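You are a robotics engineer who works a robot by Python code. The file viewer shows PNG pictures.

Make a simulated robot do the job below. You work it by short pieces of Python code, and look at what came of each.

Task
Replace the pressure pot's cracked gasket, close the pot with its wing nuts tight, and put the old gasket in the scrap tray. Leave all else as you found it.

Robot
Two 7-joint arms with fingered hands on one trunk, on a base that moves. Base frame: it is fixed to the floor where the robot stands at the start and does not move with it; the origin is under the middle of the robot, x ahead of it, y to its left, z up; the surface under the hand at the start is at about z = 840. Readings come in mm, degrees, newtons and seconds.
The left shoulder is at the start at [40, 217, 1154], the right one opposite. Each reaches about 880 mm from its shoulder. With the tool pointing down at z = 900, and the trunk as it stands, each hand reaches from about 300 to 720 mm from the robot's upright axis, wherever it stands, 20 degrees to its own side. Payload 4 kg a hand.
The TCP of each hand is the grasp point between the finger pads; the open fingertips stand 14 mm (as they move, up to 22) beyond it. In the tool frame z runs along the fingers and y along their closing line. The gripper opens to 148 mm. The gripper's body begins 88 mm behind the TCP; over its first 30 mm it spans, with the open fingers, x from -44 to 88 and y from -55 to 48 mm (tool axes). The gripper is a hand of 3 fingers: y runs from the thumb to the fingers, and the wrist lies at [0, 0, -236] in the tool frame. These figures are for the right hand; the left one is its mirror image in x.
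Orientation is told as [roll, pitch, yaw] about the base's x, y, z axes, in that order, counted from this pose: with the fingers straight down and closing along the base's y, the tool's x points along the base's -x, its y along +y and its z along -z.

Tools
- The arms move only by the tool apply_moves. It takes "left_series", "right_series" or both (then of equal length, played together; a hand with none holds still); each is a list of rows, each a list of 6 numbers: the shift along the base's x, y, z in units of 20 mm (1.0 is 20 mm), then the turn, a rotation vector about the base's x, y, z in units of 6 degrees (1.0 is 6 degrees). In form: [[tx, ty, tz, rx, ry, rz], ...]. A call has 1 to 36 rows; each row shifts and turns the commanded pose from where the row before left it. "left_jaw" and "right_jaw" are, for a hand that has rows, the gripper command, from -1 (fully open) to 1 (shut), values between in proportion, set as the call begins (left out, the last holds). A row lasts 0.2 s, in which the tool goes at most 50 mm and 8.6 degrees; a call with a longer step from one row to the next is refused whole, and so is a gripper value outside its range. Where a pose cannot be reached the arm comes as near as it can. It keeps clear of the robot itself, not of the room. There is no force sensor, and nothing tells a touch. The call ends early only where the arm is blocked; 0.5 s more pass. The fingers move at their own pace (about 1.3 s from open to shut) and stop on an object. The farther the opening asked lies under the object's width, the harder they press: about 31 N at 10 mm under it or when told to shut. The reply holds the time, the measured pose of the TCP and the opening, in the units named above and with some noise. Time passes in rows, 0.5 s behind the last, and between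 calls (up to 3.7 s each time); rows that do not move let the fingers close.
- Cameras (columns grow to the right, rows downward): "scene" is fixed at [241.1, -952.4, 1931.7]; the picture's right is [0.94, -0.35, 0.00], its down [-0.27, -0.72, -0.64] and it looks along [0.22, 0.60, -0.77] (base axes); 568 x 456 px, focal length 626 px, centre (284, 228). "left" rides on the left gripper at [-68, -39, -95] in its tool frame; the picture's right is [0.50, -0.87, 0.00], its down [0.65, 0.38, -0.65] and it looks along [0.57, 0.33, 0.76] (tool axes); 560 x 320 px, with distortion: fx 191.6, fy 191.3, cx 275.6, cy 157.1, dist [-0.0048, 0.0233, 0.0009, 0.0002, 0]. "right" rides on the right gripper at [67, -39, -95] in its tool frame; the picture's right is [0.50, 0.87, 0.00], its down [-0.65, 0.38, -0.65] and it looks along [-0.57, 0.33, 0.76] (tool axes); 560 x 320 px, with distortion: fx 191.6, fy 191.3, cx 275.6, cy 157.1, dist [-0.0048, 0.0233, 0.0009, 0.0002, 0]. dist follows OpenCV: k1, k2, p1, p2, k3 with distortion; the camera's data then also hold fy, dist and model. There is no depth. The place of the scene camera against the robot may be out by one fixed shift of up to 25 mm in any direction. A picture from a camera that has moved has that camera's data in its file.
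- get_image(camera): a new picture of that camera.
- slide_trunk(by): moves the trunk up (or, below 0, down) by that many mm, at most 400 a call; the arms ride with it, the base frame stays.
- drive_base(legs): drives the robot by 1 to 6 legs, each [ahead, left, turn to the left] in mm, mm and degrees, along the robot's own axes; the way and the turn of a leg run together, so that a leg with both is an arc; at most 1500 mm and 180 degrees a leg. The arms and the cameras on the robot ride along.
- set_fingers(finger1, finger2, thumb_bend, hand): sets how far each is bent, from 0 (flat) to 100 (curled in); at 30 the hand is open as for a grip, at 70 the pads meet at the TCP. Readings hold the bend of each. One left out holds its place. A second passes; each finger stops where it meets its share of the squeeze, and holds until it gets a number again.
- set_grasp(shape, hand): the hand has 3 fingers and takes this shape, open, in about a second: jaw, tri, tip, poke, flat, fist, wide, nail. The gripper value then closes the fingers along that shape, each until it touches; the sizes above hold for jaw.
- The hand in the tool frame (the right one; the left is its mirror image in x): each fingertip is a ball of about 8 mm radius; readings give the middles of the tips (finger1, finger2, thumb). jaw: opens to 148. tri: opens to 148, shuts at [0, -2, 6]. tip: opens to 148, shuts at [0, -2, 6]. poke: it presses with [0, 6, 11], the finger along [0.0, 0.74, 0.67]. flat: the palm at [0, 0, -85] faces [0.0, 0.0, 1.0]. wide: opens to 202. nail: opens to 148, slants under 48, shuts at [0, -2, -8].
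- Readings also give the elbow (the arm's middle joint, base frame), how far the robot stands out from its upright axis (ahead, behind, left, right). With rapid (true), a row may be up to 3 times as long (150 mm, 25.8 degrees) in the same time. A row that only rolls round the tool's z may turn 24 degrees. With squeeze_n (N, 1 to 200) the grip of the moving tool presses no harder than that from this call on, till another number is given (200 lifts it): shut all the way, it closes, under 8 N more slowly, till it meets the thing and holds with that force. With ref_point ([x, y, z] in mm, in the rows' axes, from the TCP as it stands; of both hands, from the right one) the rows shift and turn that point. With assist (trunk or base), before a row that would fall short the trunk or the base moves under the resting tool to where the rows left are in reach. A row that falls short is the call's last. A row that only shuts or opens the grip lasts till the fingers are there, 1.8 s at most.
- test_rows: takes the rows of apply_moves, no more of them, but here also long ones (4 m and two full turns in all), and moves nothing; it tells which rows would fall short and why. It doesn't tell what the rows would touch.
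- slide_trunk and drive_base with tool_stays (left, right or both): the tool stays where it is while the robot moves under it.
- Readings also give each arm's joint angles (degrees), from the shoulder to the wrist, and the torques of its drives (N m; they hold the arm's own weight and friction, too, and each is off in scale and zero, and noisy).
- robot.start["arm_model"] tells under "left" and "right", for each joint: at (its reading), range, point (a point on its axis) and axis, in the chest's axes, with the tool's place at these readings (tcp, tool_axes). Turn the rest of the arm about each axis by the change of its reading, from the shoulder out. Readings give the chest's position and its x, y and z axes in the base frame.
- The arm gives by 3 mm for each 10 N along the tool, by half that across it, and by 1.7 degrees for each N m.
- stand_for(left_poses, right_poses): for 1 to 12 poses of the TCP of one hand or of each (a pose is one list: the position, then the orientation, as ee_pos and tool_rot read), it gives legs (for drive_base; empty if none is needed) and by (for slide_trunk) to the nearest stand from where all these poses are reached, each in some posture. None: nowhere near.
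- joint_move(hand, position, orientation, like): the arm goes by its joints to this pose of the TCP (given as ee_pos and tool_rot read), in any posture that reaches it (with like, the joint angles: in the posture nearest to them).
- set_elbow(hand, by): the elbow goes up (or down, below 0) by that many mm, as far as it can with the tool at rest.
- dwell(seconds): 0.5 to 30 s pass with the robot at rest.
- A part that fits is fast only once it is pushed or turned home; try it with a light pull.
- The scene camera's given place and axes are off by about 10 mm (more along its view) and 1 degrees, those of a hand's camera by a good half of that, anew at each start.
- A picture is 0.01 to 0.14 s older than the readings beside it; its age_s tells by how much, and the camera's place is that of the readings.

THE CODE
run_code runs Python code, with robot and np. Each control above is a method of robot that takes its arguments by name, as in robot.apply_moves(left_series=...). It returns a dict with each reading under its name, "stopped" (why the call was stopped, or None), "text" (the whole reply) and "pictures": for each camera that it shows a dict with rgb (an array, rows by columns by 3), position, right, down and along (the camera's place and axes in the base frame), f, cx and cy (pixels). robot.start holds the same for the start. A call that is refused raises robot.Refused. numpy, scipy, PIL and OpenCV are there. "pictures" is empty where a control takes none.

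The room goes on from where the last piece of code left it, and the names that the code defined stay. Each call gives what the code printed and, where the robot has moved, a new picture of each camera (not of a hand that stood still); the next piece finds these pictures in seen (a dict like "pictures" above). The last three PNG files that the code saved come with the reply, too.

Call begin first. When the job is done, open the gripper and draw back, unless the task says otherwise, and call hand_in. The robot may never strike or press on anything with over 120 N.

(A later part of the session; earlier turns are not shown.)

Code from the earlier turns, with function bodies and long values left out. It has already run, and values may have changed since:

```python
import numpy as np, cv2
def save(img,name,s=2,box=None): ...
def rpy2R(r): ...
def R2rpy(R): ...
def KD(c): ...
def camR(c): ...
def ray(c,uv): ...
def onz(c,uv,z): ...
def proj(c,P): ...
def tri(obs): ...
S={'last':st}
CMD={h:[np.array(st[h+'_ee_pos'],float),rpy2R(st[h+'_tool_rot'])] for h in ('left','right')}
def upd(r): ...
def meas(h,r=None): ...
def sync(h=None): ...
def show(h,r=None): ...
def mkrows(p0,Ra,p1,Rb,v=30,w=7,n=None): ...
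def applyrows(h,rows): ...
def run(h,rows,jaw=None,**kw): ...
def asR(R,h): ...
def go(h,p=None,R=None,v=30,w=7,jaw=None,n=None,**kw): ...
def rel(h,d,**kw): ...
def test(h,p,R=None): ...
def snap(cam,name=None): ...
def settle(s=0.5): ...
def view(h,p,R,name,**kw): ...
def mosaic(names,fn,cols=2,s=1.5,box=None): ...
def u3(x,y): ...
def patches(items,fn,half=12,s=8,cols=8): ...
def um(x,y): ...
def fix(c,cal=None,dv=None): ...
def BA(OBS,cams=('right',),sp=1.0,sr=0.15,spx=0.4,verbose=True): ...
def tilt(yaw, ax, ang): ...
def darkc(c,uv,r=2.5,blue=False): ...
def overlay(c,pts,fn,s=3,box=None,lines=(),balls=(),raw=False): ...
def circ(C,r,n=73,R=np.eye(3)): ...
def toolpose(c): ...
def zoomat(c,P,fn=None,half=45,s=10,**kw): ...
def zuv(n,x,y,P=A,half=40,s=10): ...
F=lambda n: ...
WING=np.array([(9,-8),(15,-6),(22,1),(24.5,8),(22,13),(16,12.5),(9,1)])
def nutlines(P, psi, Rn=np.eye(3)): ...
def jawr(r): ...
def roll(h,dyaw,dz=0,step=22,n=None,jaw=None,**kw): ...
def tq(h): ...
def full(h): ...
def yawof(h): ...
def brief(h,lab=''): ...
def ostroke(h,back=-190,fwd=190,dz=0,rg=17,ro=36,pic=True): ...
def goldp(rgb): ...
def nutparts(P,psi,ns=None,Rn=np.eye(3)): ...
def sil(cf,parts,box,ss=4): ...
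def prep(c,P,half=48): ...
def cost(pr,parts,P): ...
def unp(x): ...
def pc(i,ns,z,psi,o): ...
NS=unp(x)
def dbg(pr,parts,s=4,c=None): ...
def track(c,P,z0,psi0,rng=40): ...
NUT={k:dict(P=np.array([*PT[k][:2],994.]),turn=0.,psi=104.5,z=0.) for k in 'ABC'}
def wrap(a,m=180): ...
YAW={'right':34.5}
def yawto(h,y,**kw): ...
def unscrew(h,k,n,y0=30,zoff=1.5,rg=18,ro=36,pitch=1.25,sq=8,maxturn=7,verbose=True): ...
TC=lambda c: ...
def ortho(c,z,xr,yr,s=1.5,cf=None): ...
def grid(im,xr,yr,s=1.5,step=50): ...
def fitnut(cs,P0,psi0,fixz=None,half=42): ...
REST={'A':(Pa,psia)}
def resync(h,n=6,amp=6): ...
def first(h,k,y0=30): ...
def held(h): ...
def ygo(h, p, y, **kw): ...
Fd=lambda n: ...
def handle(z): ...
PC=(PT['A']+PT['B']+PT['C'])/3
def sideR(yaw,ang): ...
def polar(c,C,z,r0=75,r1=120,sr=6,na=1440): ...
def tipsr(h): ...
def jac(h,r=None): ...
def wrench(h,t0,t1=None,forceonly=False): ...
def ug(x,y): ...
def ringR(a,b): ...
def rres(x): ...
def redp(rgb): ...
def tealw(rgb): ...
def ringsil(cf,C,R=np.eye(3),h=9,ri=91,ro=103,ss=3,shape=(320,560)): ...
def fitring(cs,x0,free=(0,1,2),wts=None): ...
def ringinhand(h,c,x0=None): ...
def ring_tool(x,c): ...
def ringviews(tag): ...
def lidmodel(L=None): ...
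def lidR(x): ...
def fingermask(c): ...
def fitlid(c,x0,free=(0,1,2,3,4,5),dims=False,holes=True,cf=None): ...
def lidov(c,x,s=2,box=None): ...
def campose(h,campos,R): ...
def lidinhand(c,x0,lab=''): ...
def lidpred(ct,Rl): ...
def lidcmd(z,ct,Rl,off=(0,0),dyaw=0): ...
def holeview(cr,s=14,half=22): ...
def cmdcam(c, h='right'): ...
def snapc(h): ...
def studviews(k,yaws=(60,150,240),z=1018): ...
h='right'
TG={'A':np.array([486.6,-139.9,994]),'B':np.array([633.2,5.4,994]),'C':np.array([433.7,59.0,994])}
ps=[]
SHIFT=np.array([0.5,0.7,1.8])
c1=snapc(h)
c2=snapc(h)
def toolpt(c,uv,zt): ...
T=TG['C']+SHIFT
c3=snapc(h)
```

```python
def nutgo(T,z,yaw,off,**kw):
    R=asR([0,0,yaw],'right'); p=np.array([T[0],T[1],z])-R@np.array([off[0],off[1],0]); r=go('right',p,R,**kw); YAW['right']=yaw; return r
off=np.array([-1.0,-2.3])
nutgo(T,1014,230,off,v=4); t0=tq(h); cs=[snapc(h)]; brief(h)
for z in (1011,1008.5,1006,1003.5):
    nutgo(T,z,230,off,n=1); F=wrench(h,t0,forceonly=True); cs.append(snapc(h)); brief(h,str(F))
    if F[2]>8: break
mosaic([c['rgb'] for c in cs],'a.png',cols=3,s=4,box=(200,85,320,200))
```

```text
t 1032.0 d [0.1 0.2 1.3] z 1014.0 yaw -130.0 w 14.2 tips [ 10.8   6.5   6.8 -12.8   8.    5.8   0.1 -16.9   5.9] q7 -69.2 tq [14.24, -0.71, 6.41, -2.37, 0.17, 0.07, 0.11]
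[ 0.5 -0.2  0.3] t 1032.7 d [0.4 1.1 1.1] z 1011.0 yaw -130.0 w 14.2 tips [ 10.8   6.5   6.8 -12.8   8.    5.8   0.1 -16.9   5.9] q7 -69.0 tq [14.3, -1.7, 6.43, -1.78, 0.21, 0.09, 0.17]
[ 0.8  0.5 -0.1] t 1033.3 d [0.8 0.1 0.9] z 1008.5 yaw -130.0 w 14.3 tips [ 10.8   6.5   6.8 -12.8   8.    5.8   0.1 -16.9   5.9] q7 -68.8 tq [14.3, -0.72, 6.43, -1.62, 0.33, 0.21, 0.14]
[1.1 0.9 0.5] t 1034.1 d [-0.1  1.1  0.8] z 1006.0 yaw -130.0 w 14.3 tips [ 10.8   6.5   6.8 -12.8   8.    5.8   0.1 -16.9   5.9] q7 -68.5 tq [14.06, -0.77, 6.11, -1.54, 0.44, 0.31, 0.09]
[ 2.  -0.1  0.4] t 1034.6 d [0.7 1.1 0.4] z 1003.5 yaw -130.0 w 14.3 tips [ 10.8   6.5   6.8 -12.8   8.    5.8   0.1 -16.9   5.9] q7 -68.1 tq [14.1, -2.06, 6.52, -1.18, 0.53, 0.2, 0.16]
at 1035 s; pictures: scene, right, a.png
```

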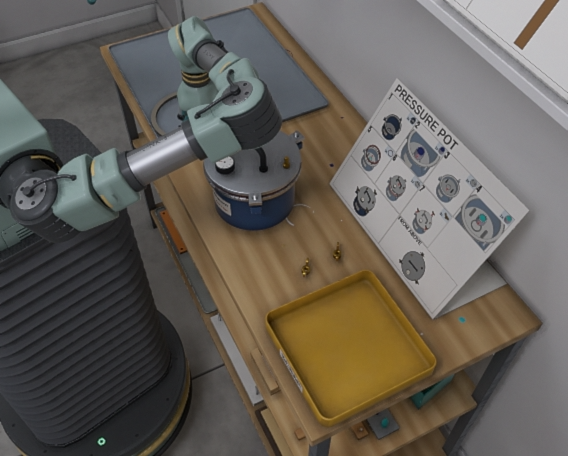

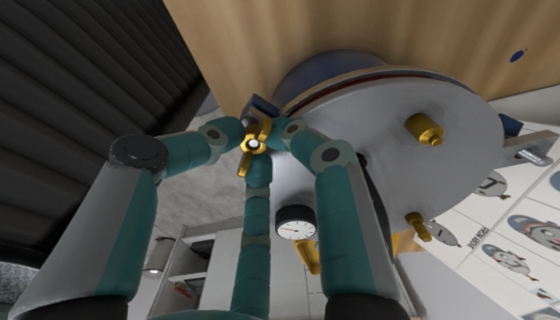

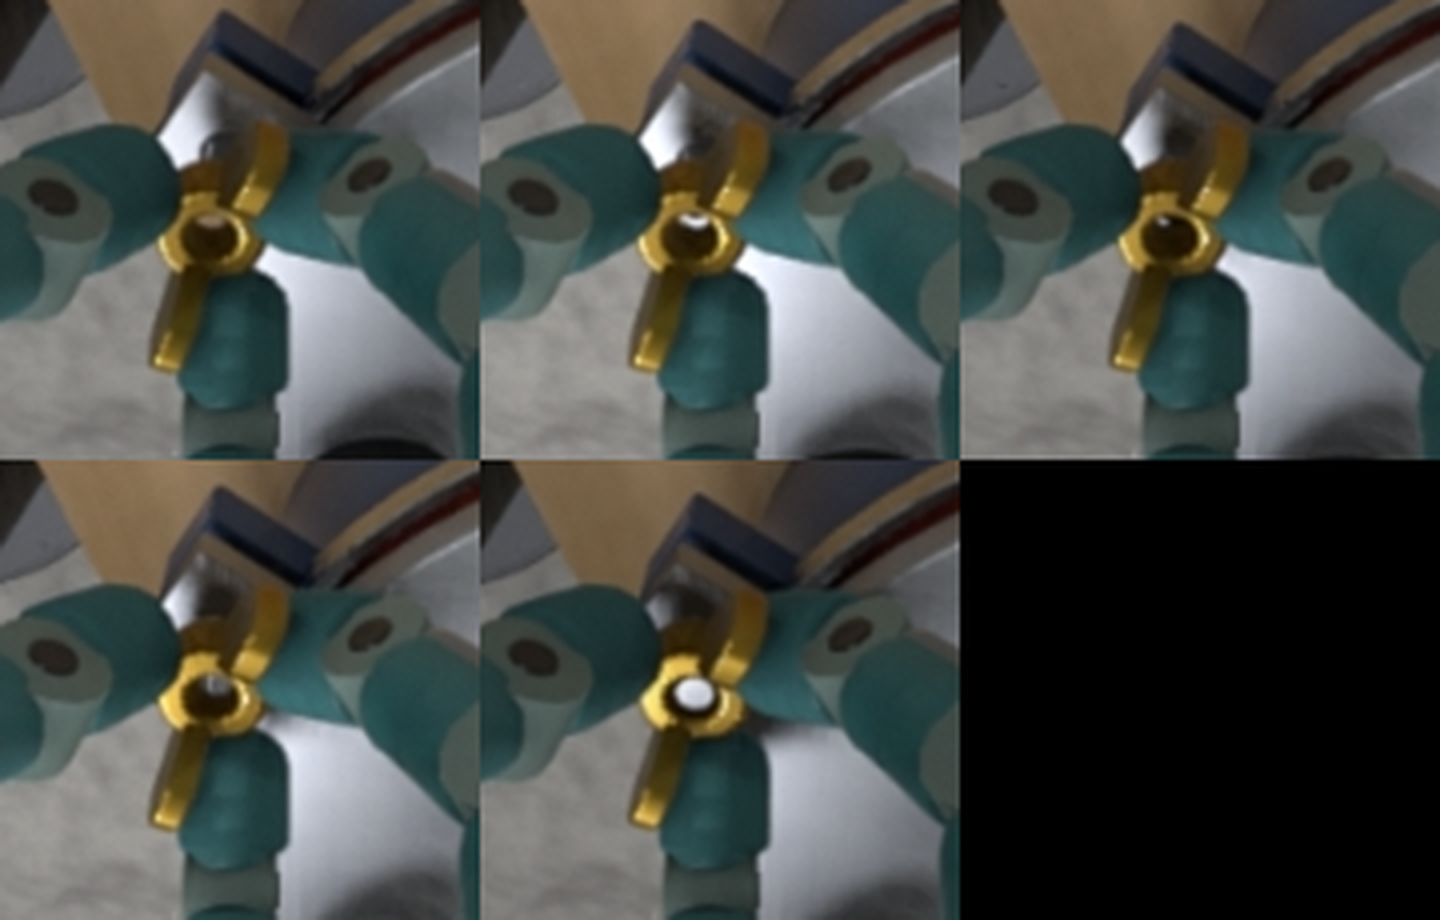

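```python
cs=[]
for z in (1002,1000.5):
    nutgo(T,z,230,off,n=1); F=wrench(h,t0,forceonly=True); cs.append(snapc(h)); brief(h,str(F))
    if F[2]>3: break
def nutturn(T,z0,z1,y0,y1,off,step=8):
    n=int(np.ceil(abs(y1-y0)/step)); rows=[]; p,R=CMD['right']; p=p.copy(); R=R.copy()
    for i in range(1,n+1):
        y=y0+(y1-y0)*i/n; Rn=asR([0,0,y],'right'); pn=np.array([T[0],T[1],z0+(z1-z0)*i/n])-Rn@np.array([off[0],off[1],0])
        rows+=mkrows(p,R,pn,Rn,n=1); p,R=pn,Rn
    r=run('right',rows); YAW['right']=y1; return r
z=CMD[h][0][2]
for y0,y1 in ((230,165),(165,100),(100,35)):
    r=nutturn(T,z,z-0.25,y0,y1,off); z-=0.25; F=wrench(h,t0,forceonly=True); cs.append(snapc(h)); brief(h,str(F))
    if r['stopped']: break
mosaic([c['rgb'] for c in cs],'a.png',cols=3,s=4,box=(200,85,320,200))
```

```text
[3.  0.2 1.6] t 1035.2 d [0.5 1.2 1.6] z 1002.0 yaw -130.0 w 14.8 tips [ 10.6   7.4   5.7 -12.8   8.    5.8  -0.6 -15.3   5.4] q7 -68.0 tq [13.25, -1.25, 6.21, -0.8, 0.8, 0.29, 0.17]
[1.7 0.7 3.2] t 1035.6 d [0.9 1.3 3.3] z 1000.5 yaw -130.0 w 14.9 tips [ 10.6   7.4   5.7 -12.8   8.    5.8  -0.6 -15.3   5.4] q7 -68.1 tq [12.93, -1.13, 5.33, -1.46, 0.6, 0.31, 0.1]
[ 3.8 -0.9  1.7] t 1038.2 d [-0.5  0.4  3.5] z 1000.2 yaw 165.0 w 14.4 tips [ 11.8   5.8   7.3 -12.8   8.    5.8  -0.6 -15.3   5.4] q7 -3.9 tq [13.04, -1.89, 6.44, -1.0, 0.96, 0.15, 0.1]
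[ 2.2 -2.8  1.8] t 1040.5 d [ 1.2 -1.1  1.7] z 1000.0 yaw 100.0 w 15.2 tips [ 11.6   6.8   5.5 -13.7   6.9   5.2  -0.3 -16.8   6.4] q7 60.3 tq [13.21, -3.01, 6.87, -1.51, 0.43, -0.25, 0.16]
[ 1.7 -1.   1.2] t 1042.8 d [-1.1 -0.5  1.5] z 999.8 yaw 35.0 w 15.2 tips [ 10.6   5.9   6.1 -13.7   6.9   5.2  -0.3 -16.8   6.4] q7 123.1 tq [13.47, -1.58, 6.63, -0.8, 0.36, 0.03, 0.19]
at 1043 s; pictures: scene, right, a.png
```

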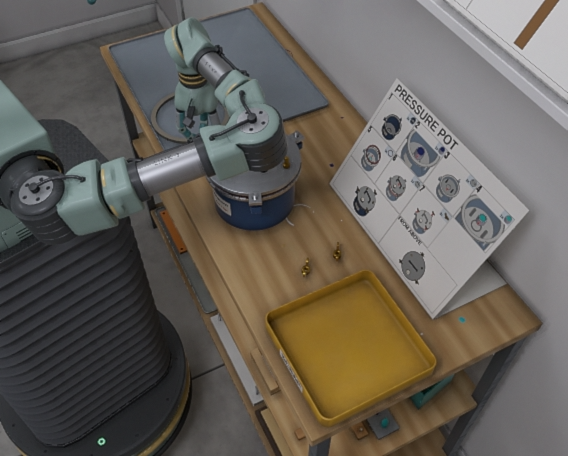

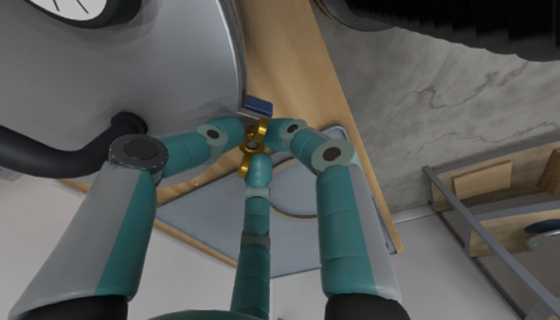

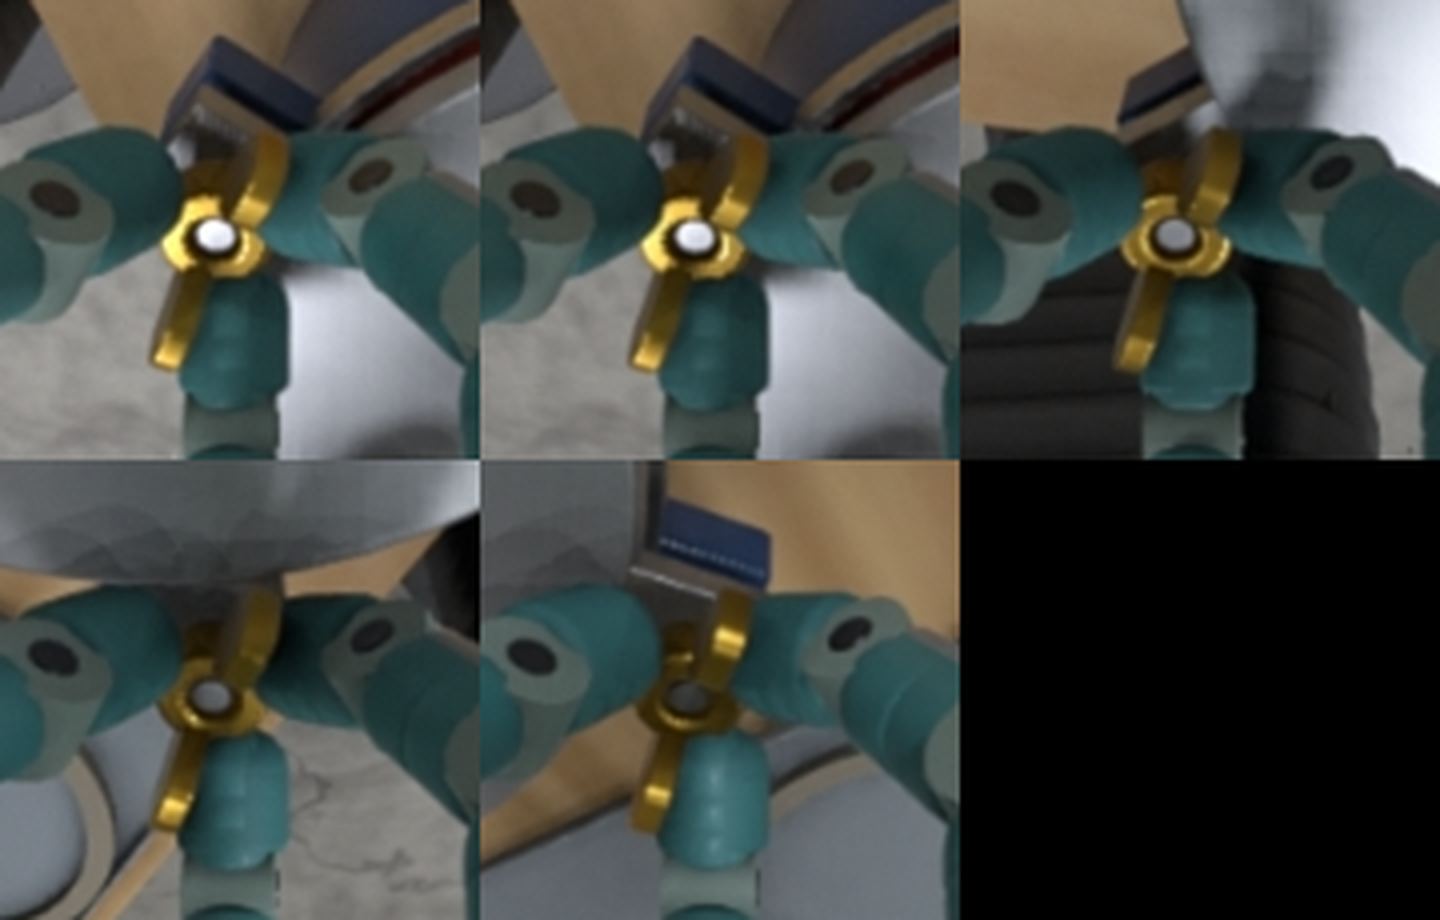

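```python
go(h,jaw=jawr(36),n=1); go(h,[T[0],T[1],1001],n=1); c=snapc(h)
NUT['C']=dict(P=T*[1,1,0]+[0,0,994.],turn=-195.,psi=35.,z=3)
x,f,im=track(c,NUT['C']['P'],3,35); print(x,f); NUT['C']['psi']=x[1]
def screw(k,n,ylo=30,rg=18,sq=8,zc=1000.5,lim=0.33,parts=2):
    h='right'; N=NUT[k]; ims=[]
    for i in range(n):
        y=N['psi']+180*np.floor((ylo+205-N['psi'])/180)
        if y<ylo+40: y+=180
        yawto(h,y)
        go(h,[*N['P'][:2],zc],n=1,jaw=jawr(rg),squeeze_n=sq); go(h,n=1)
        stop=False
        for j in range(1,parts+1):
            r=yawto(h,y+(ylo-y)*j/parts,step=16); brief(h,'turn')
            if r['stopped'] or tq(h)[6]>lim: stop=True; break
        amt=YAW[h]-y
        go(h,jaw=jawr(36),n=1); c=snap(h); x,f,im=track(c,N['P'],max(0,N['z']+1.4*amt/360),YAW[h]+5); ims.append(im)
        N['turn']+=amt+wrap(x[1]-(N['psi']+amt)); N['psi']=x[1]; N['z']=x[0]
        print('   nut',k,'turns %.2f z %.1f psi %.0f (hand %.0f) lat %.1f cost %.0f'%(N['turn']/360,x[0],x[1],YAW[h],x[2],f))
        if stop or f>260 or abs(x[2])>3.5: break
    mosaic(ims,'a.png',cols=4,s=1)
screw('C',3)
```

```text
[ 1.9 40.6 -0.4] 91.9865106822958
turn t 1051.0 d [-0.3 -0.6  0.2] z 1000.5 yaw 125.3 w 20.9 tips [ 13.8   8.2   4.8 -14.7  11.9   4.5   0.6 -15.7   4.9] q7 34.8 tq [14.7, -0.87, 6.98, -1.72, -0.04, -0.13, 0.19]
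turn t 1052.9 d [0.4 0.9 1.4] z 1000.5 yaw 30.0 w 19.8 tips [ 13.8   8.2   4.8 -14.7  11.9   4.5   0.2 -15.8   6.3] q7 127.9 tq [14.75, 0.06, 6.71, -1.55, 0.09, 0.31, 0.19]
   nut C turns -1.04 z 4.1 psi 41 (hand 30) lat -0.5 cost 83
turn t 1060.3 d [-0.8  0.7  0.4] z 1000.5 yaw 125.5 w 21.0 tips [ 13.6   8.5   3.8 -13.2   7.9   4.3   0.4 -17.5   5. ] q7 35.4 tq [14.79, -2.29, 7.41, -2.2, 0.06, -0.24, 0.19]
turn t 1062.2 d [-0.4  1.6  0.8] z 1000.5 yaw 30.0 w 21.2 tips [ 13.8   7.2   3.9 -12.    9.4   5.2   0.4 -17.5   5. ] q7 127.8 tq [15.26, -0.69, 6.43, -1.63, 0.23, 0.22, 0.19]
   nut C turns -1.55 z 3.3 psi 38 (hand 30) lat -0.3 cost 86
turn t 1070.1 d [-2.  -0.6  0.7] z 1000.5 yaw 124.0 w 20.2 tips [ 15.6   9.2   5.6 -15.6   8.3   5.6  -0.6 -18.    6.9] q7 36.6 tq [14.66, -1.92, 7.3, -2.48, -0.24, -0.3, 0.18]
turn t 1071.9 d [-0.3  0.8  0.8] z 1000.5 yaw 30.0 w 18.9 tips [ 15.6   9.2   5.6 -15.9   8.8   7.2  -0.6 -18.    6.9] q7 128.2 tq [14.36, 0.31, 6.33, -1.28, 0.16, 0.53, 0.2]
   nut C turns -2.06 z 1.9 psi 34 (hand 30) lat -0.2 cost 93
at 1073 s; pictures: scene, right, a.png
```

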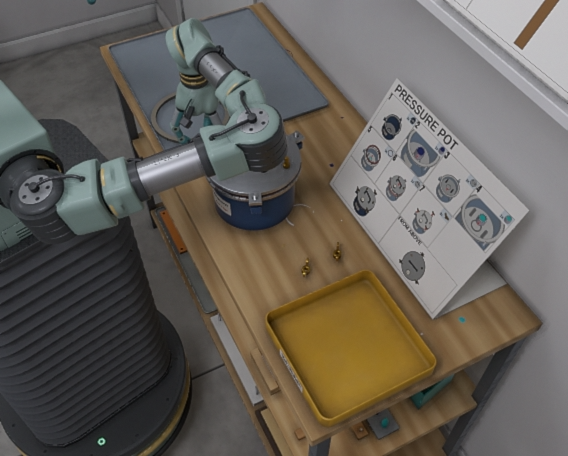

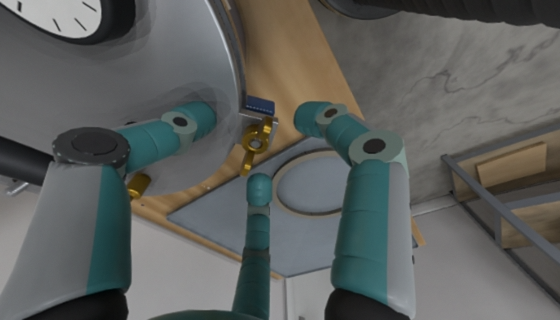

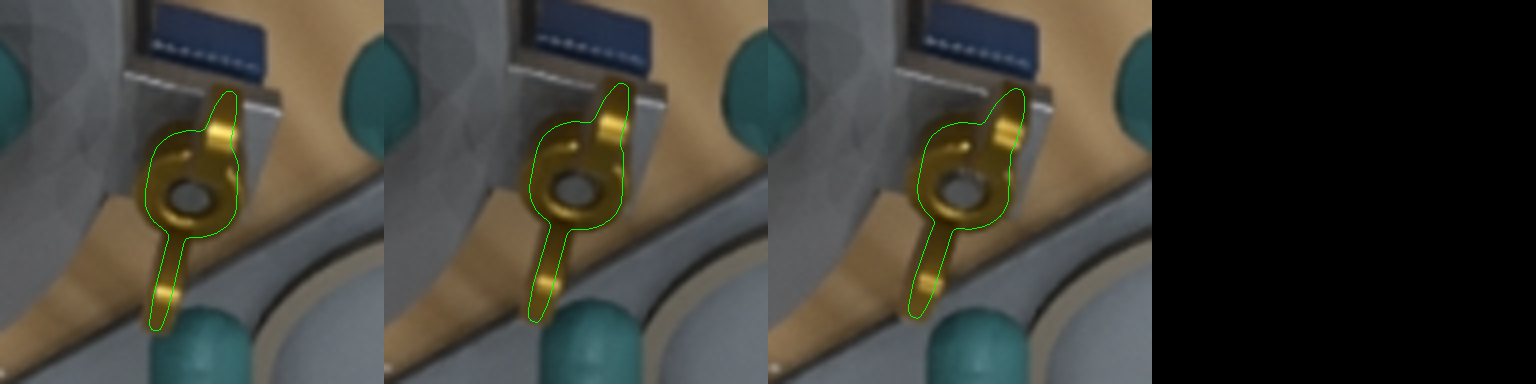

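```python
def hovernut(k):
    h='right'; P,psi=REST[k]
    go(h,[*CMD[h][0][:2],1070],v=20)
    ygo(h,[P[0],P[1]+0.6,1070],psi,jaw=jawr(27),v=35)
    go(h,[P[0],P[1]+0.6,885],v=30); settle(); c1=snapc(h); brief(h)
    P1,psi1,f,ims=fitnut([c1],P,psi,fixz=851.5); print(P1,psi1,f,P1-c1['tp'])
    go(h,[P[0],P[1]+0.6,866],v=8); settle(); c2=snapc(h); brief(h)
    P2,psi2,f,ims=fitnut([c2],P,psi,fixz=851.5); print(P2,psi2,f,P2-c2['tp'])
    mosaic([c1['rgb'],c2['rgb']],'a.png',cols=2,s=6,box=(200,85,320,200))
    return c1,c2
c1,c2=hovernut('B')
```

```text
t 1079.7 d [-0.8  0.4  0.7] z 885.0 yaw 56.8 w 38.4 tips [ 24.   13.7   5.8 -23.4  13.5   5.4   0.1 -27.4   5.5] q7 56.8 tq [10.75, -3.87, 7.08, -0.56, 0.23, 0.26, 0.11]
[ 556.6 -257.9  851.5] 56.937513862883314 124.83044789957121 [  1.4  -0.7 -34.2]
 t 1081.3 d [-0.   1.9  2.8] z 866.0 yaw 56.8 w 38.4 tips [ 24.   13.7   5.8 -23.4  13.5   5.4   0.1 -27.4   5.5] q7 58.3 tq [10.32, -2.31, 6.84, -0.41, 0.21, 0.17, 0.12]
[ 556.6 -257.4  851.5] 56.44575381724334 156.78599271528634 [  0.6  -1.7 -17.3]
at 1081 s; pictures: scene, right, a.png
```

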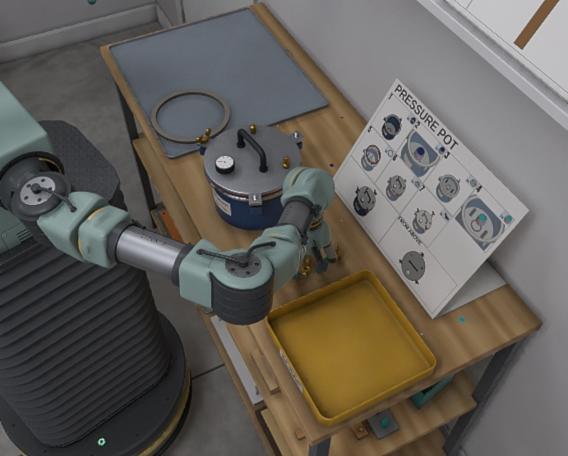

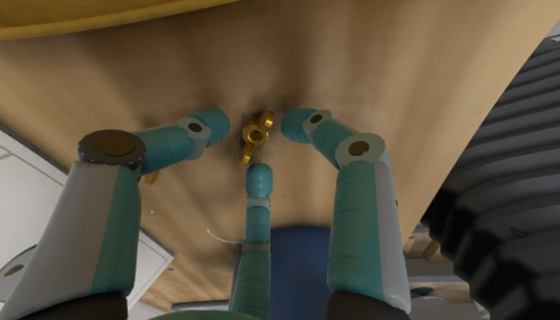

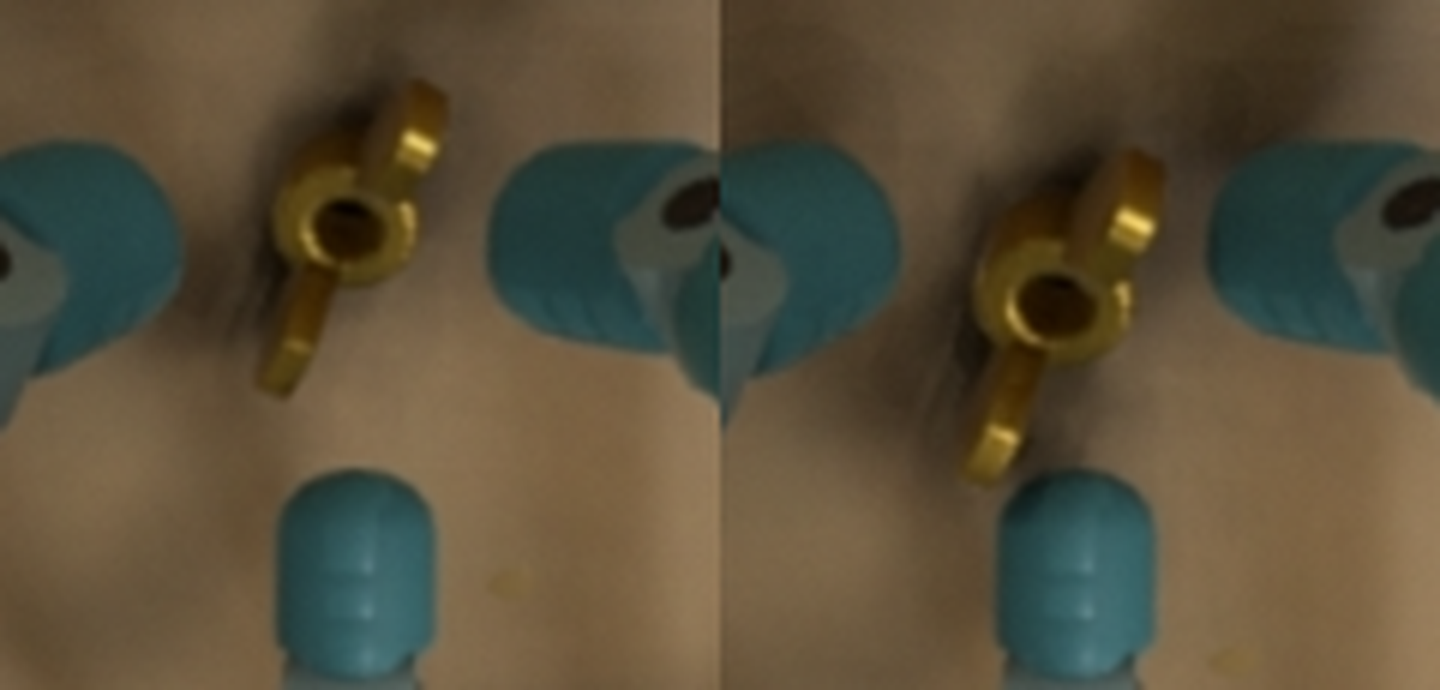

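```python
def picknut(xy):
    go(h,[*xy,856],v=5); brief(h,'down')
    go(h,jaw=1,n=1,squeeze_n=5); go(h,n=2); brief(h,'grip'); c1=snapc(h)
    go(h,[*xy,880],v=8); brief(h,'up'); c2=snapc(h)
    return c1,c2
def carry(k):
    T=TG[k]+SHIFT
    go(h,[*CMD[h][0][:2],1062],v=35)
    ygo(h,[T[0],T[1],1062],147,v=35,w=8); yawto(h,230,step=15)
    go(h,[T[0],T[1],1020],v=15); settle(); brief(h,'hover'); return snapc(h)
c1,c2=picknut((556.8,-258.3))
if 10<S['last']['right_grip_width']<19:
    c3=carry('B')
    mosaic([c1['rgb'],c3['rgb']],'a.png',cols=2,s=6,box=(200,85,320,200))
else: mosaic([c1['rgb'],c2['rgb']],'a.png',cols=2,s=6,box=(200,85,320,200))
```

```text
down t 1082.3 d [-0.1  0.6  2.9] z 856.0 yaw 56.8 w 38.4 tips [ 24.   13.7   5.8 -23.4  13.5   5.4   0.1 -27.4   5.5] q7 58.7 tq [10.09, -2.86, 6.94, -0.7, 0.23, 0.08, 0.16]
grip t 1084.3 d [-0.1  0.6  2.8] z 856.0 yaw 56.8 w 14.2 tips [ 11.2   6.3   5.3 -13.3   7.7   6.1   0.3 -16.8   6.4] q7 58.7 tq [10.59, -2.35, 6.77, -0.32, 0.26, 0.18, 0.11]
up t 1085.4 d [ 0.5 -0.6 -0.2] z 880.0 yaw 56.8 w 14.6 tips [ 11.2   6.3   5.3 -13.3   7.7   6.1   0.3 -16.8   6.4] q7 56.9 tq [10.95, -3.11, 7.19, -0.55, 0.25, 0.26, 0.09]
hover t 1095.6 d [-0.5 -1.4  0.1] z 1020.0 yaw -130.0 w 0.0 tips [ 5.9  3.8  7.  -7.7  3.7  6.1 -0.3 -7.7  6.6] q7 -114.1 tq [17.55, -1.94, 6.01, -2.36, 0.25, 0.17, 0.13]
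at 1096 s; pictures: scene, right, a.png
```

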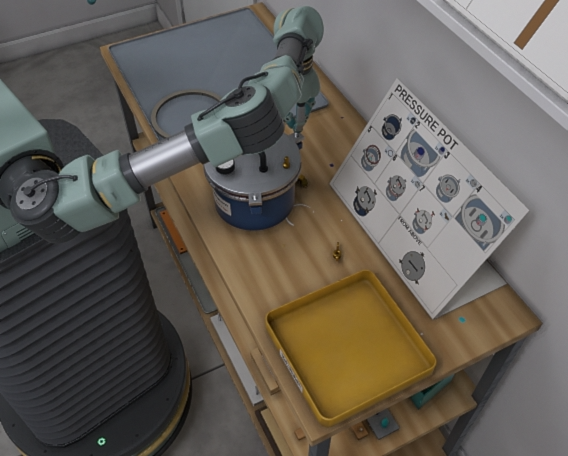

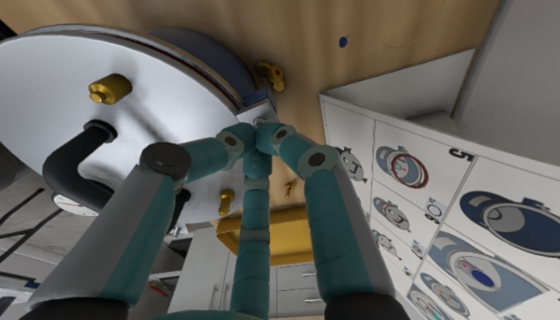

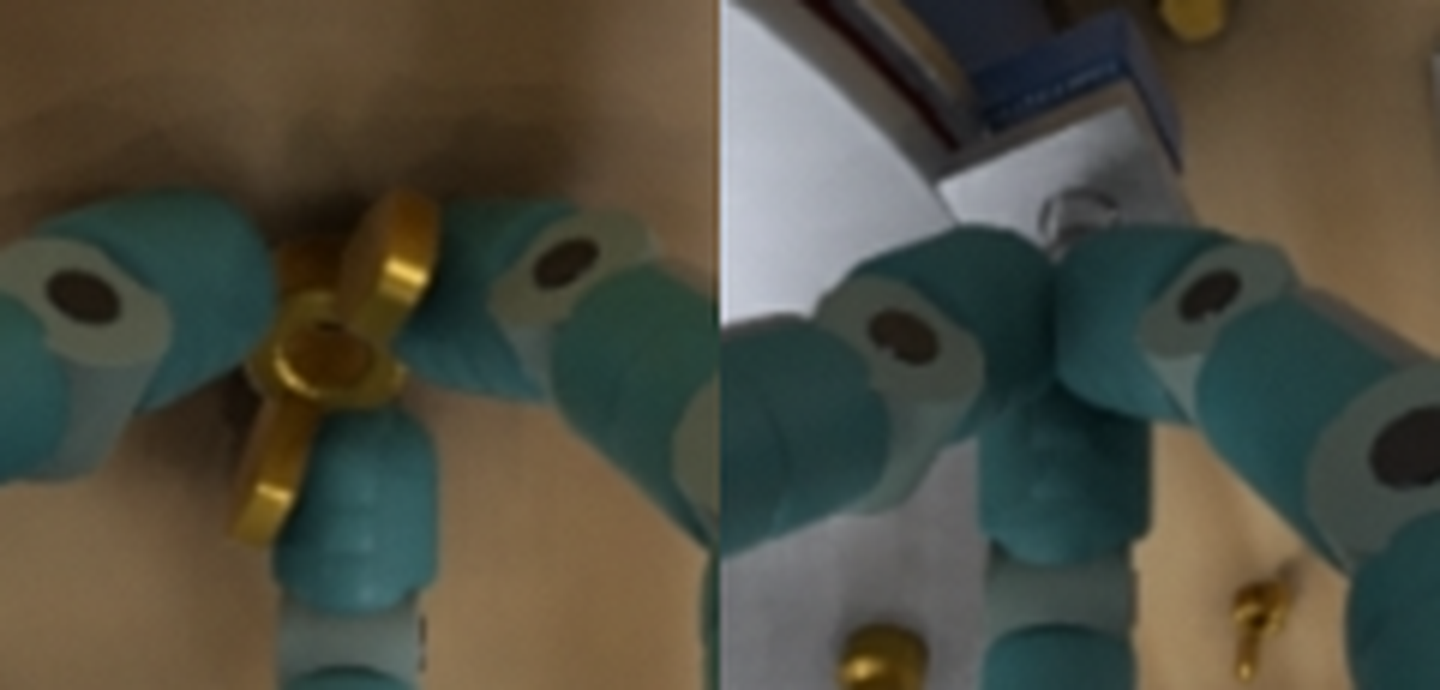

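```python
print(onz(fix(c3),(270,76),846))
zoomat(c3,onz(fix(c3),(270,76),846),'b.png',half=40,s=10)
go(h,[640,0,1070],v=20,jaw=jawr(45))
vs=[]
for p,y in (((660,-20,1040),230),((670,-20,1030),150),((660,-40,1030),60)):
    ygo(h,p,y); settle(); vs.append(snapc(h)); brief(h)
mosaic([c['rgb'] for c in vs],'a.png',cols=2,s=1.4)
```

```text
[637.7  -6.1 846. ]
 t 1098.4 d [ 1.  -0.1  0.1] z 1040.0 yaw -130.0 w 73.4 tips [ 38.5  23.1   6.7 -39.2  22.4   5.7  -0.1 -45.3   5.7] q7 -123.7 tq [18.04, -2.57, 5.62, -2.27, 0.25, 0.15, 0.15]
 t 1102.2 d [-1.5  0.9  1.8] z 1030.0 yaw 150.0 w 73.4 tips [ 38.5  23.1   6.7 -39.2  22.4   5.7  -0.1 -45.3   5.7] q7 -45.7 tq [18.24, -2.11, 5.54, -2.27, 0.22, 0.14, 0.11]
 t 1105.9 d [-1.4  0.5  1.5] z 1030.0 yaw 60.0 w 73.4 tips [ 38.5  23.1   6.7 -39.2  22.4   5.7  -0.1 -45.3   5.7] q7 46.1 tq [17.92, -3.04, 5.97, -1.95, 0.21, 0.17, 0.09]
at 1106 s; pictures: scene, right, b.png, a.png
```

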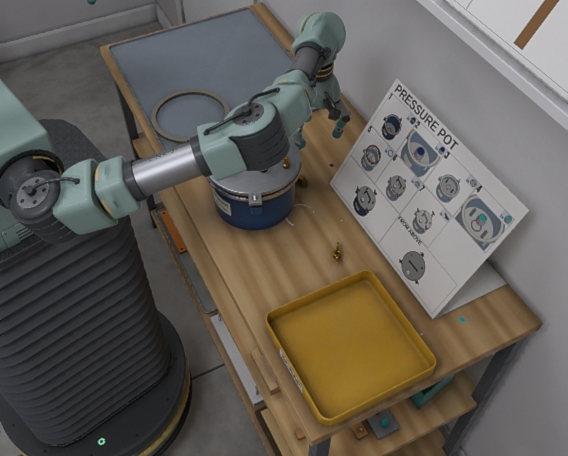

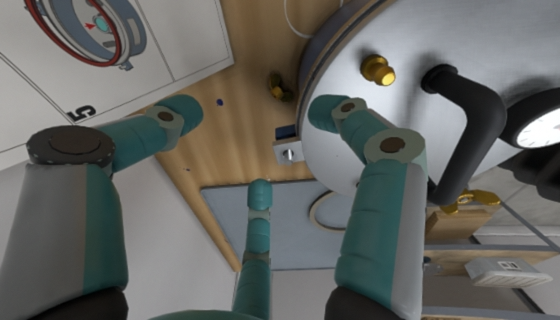

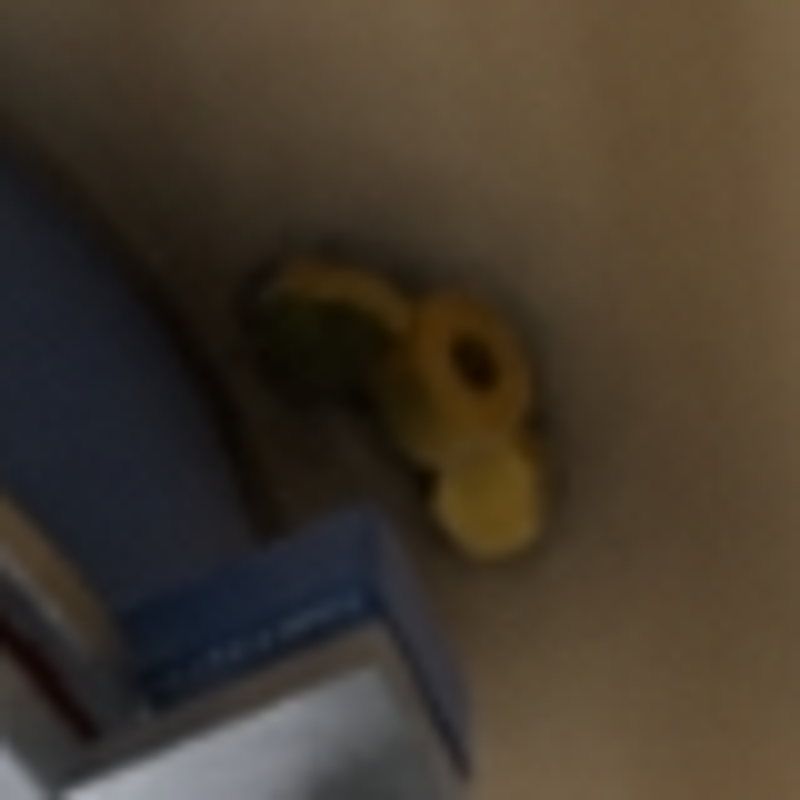

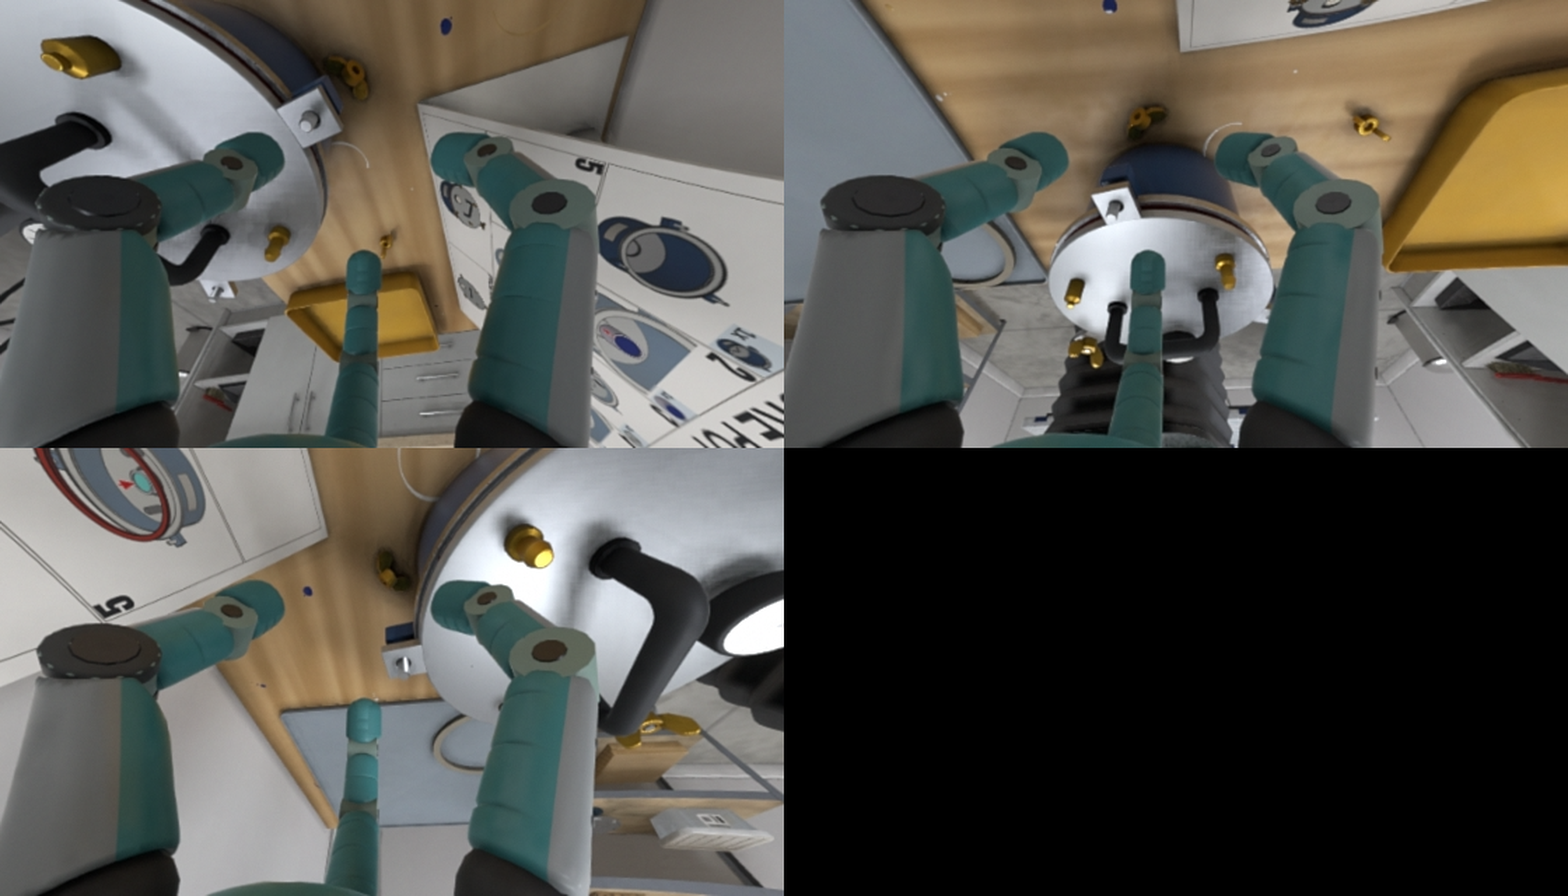

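```python
P0=np.array([637.7,-6.1,846])
ims=[]
for c in [c3]+vs:
    u,v=proj(fix(c),P0)[0]; u=int(u); v=int(v); 
    im=c['rgb'][max(0,v-25):v+25,u-25:u+25].astype(float); im=np.clip(255*(im/255*1.6)**0.8,0,255).astype(np.uint8)
    ims.append(cv2.resize(im,None,fx=12,fy=12,interpolation=cv2.INTER_CUBIC)); print(u,v)
mosaic(ims,'a.png',cols=2,s=1)
print(NS, WING)
```

```text
270 75
249 55
256 87
279 89
{'r': np.float64(7.725169882764396), 'h': np.float64(10.322370034867493), 't': np.float64(0.7908137604085814), 'W': array([[ 8.5, -7.9],
       [15.5, -5.9],
       [22.6,  0.5],
       [22.8,  7.6],
       [20. , 11.5],
       [14.3, 11.6],
       [ 6.8,  2.5]])} [[ 9.  -8. ]
 [15.  -6. ]
 [22.   1. ]
 [24.5  8. ]
 [22.  13. ]
 [16.  12.5]
 [ 9.   1. ]]
at 1106 s; pictures: a.png
```

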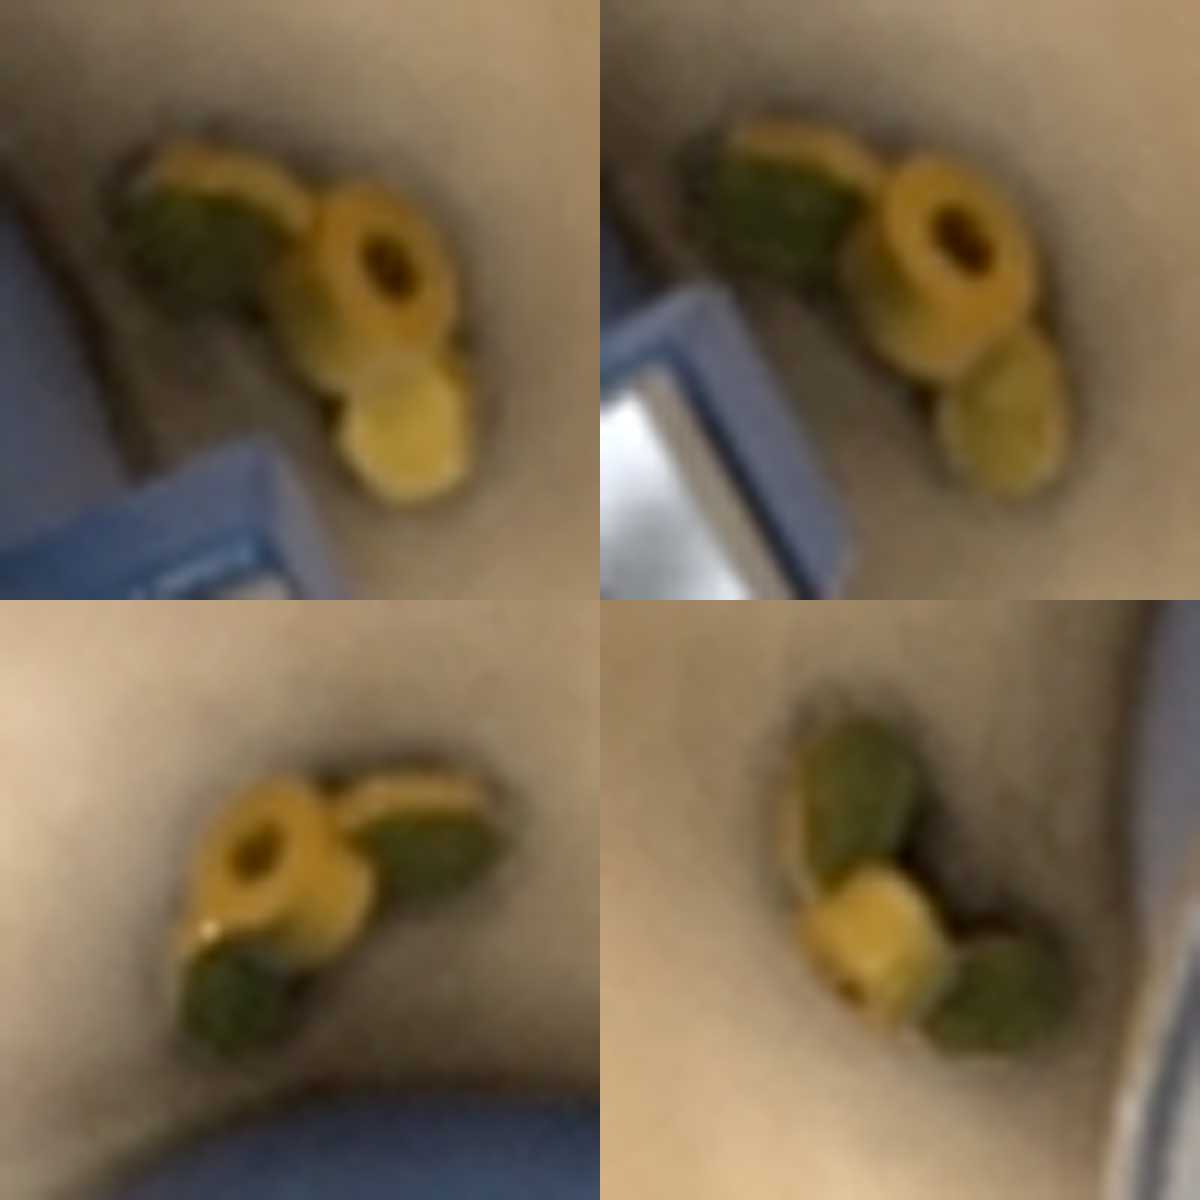

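```python
cs4=[fix(c) for c in [c3]+vs]; uv0=[(270,75),(249,55),(256,87),(279,89)]
def U(i,x,y): return (uv0[i][0]-25+(x%600+.5)/12-.5, uv0[i][1]-25+(y%600+.5)/12-.5)
pb,e=tri([(cs4[0],U(0,385,265)),(cs4[1],U(1,963,238)),(cs4[2],U(2,255,852)),(cs4[3],U(3,848,992))]); print('bore',pb,e)
w1,e=tri([(cs4[0],U(0,200,250)),(cs4[1],U(1,780,215)),(cs4[2],U(2,230,998)),(cs4[3],U(3,1000,995))]); print('wing+y',w1,e)
w2,e=tri([(cs4[0],U(0,402,440)),(cs4[1],U(1,1000,425)),(cs4[2],U(2,430,852)),(cs4[3],U(3,858,780))]); print('wing-y',w2,e)
print(np.linalg.norm(pb[:2]-PC[:2]),np.linalg.norm(w1[:2]-PC[:2]),np.linalg.norm(w2[:2]-PC[:2]))
print(robot.start['arm_model']['right'])
```

```text
bore [647.1   0.8 853.9] [0.9 0.5 1.1 1.4]
wing+y [627.    4.8 848. ] [1.2 1.  0.5 0.5]
wing-y [645.5 -21.  846. ] [1.2 0.9 0.5 0.8]
130.87577349355178 112.20715658110853 126.77188899345124
{'at': [107.33, 37.22, -77.09, 110.1, -118.95, 135.29, 117.03], 'range': [[-66.0, 170.0], [-23.0, 147.0], [-147.0, 147.0], [2.0, 144.0], [-164.0, 164.0], [-164.0, 164.0], [-172.0, 172.0]], 'point': [[34.7, -146.1, 1.0], [34.7, -216.2, 1.0], [117.8, -282.5, 27.4], [326.8, -413.8, 100.8], [371.4, -339.6, 136.9], [409.8, -162.6, 190.6], [410.2, -162.6, 135.6]], 'axis': [[0.0, -1.0, 0.0003], [0.3023, -0.0003, -0.9532], [0.7591, -0.6048, 0.2409], [-0.4235, -0.1777, 0.8883], [0.2034, 0.9369, 0.2844], [-0.3897, 0.7713, -0.5033], [0.008, 0.0, -1.0]], 'slides': [False, False, False, False, False, False, False], 'tcp': [411.7, -162.6, -45.0], 'tool_axes': [[-1.0, -0.0002, -0.008], [-0.0002, 1.0, 0.0], [0.008, 0.0, -1.0]]}
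at 1106 s; pictures: none, as the robot has not moved
```

```python
ygo(h,[660,40,1100],140,jaw=-1); settle(); brief(h); cA=snapc(h)
xr=(540,900); yr=(-160,260)
im=grid(ortho(cA,840,xr,yr,2),xr,yr,2); save(im,'a.png',1)
save(cA['rgb'],'b.png',2.5)
```

```text
t 1109.5 d [-0.3  0.8  1.4] z 1100.0 yaw 140.0 w 146.3 tips [ 71.   40.3   5.6 -70.6  41.1   6.4   0.2 -82.9   6.3] q7 -43.1 tq [18.46, -0.98, 4.39, -2.55, 0.21, 0.11, 0.15]
at 1109 s; pictures: scene, right, a.png, b.png
```

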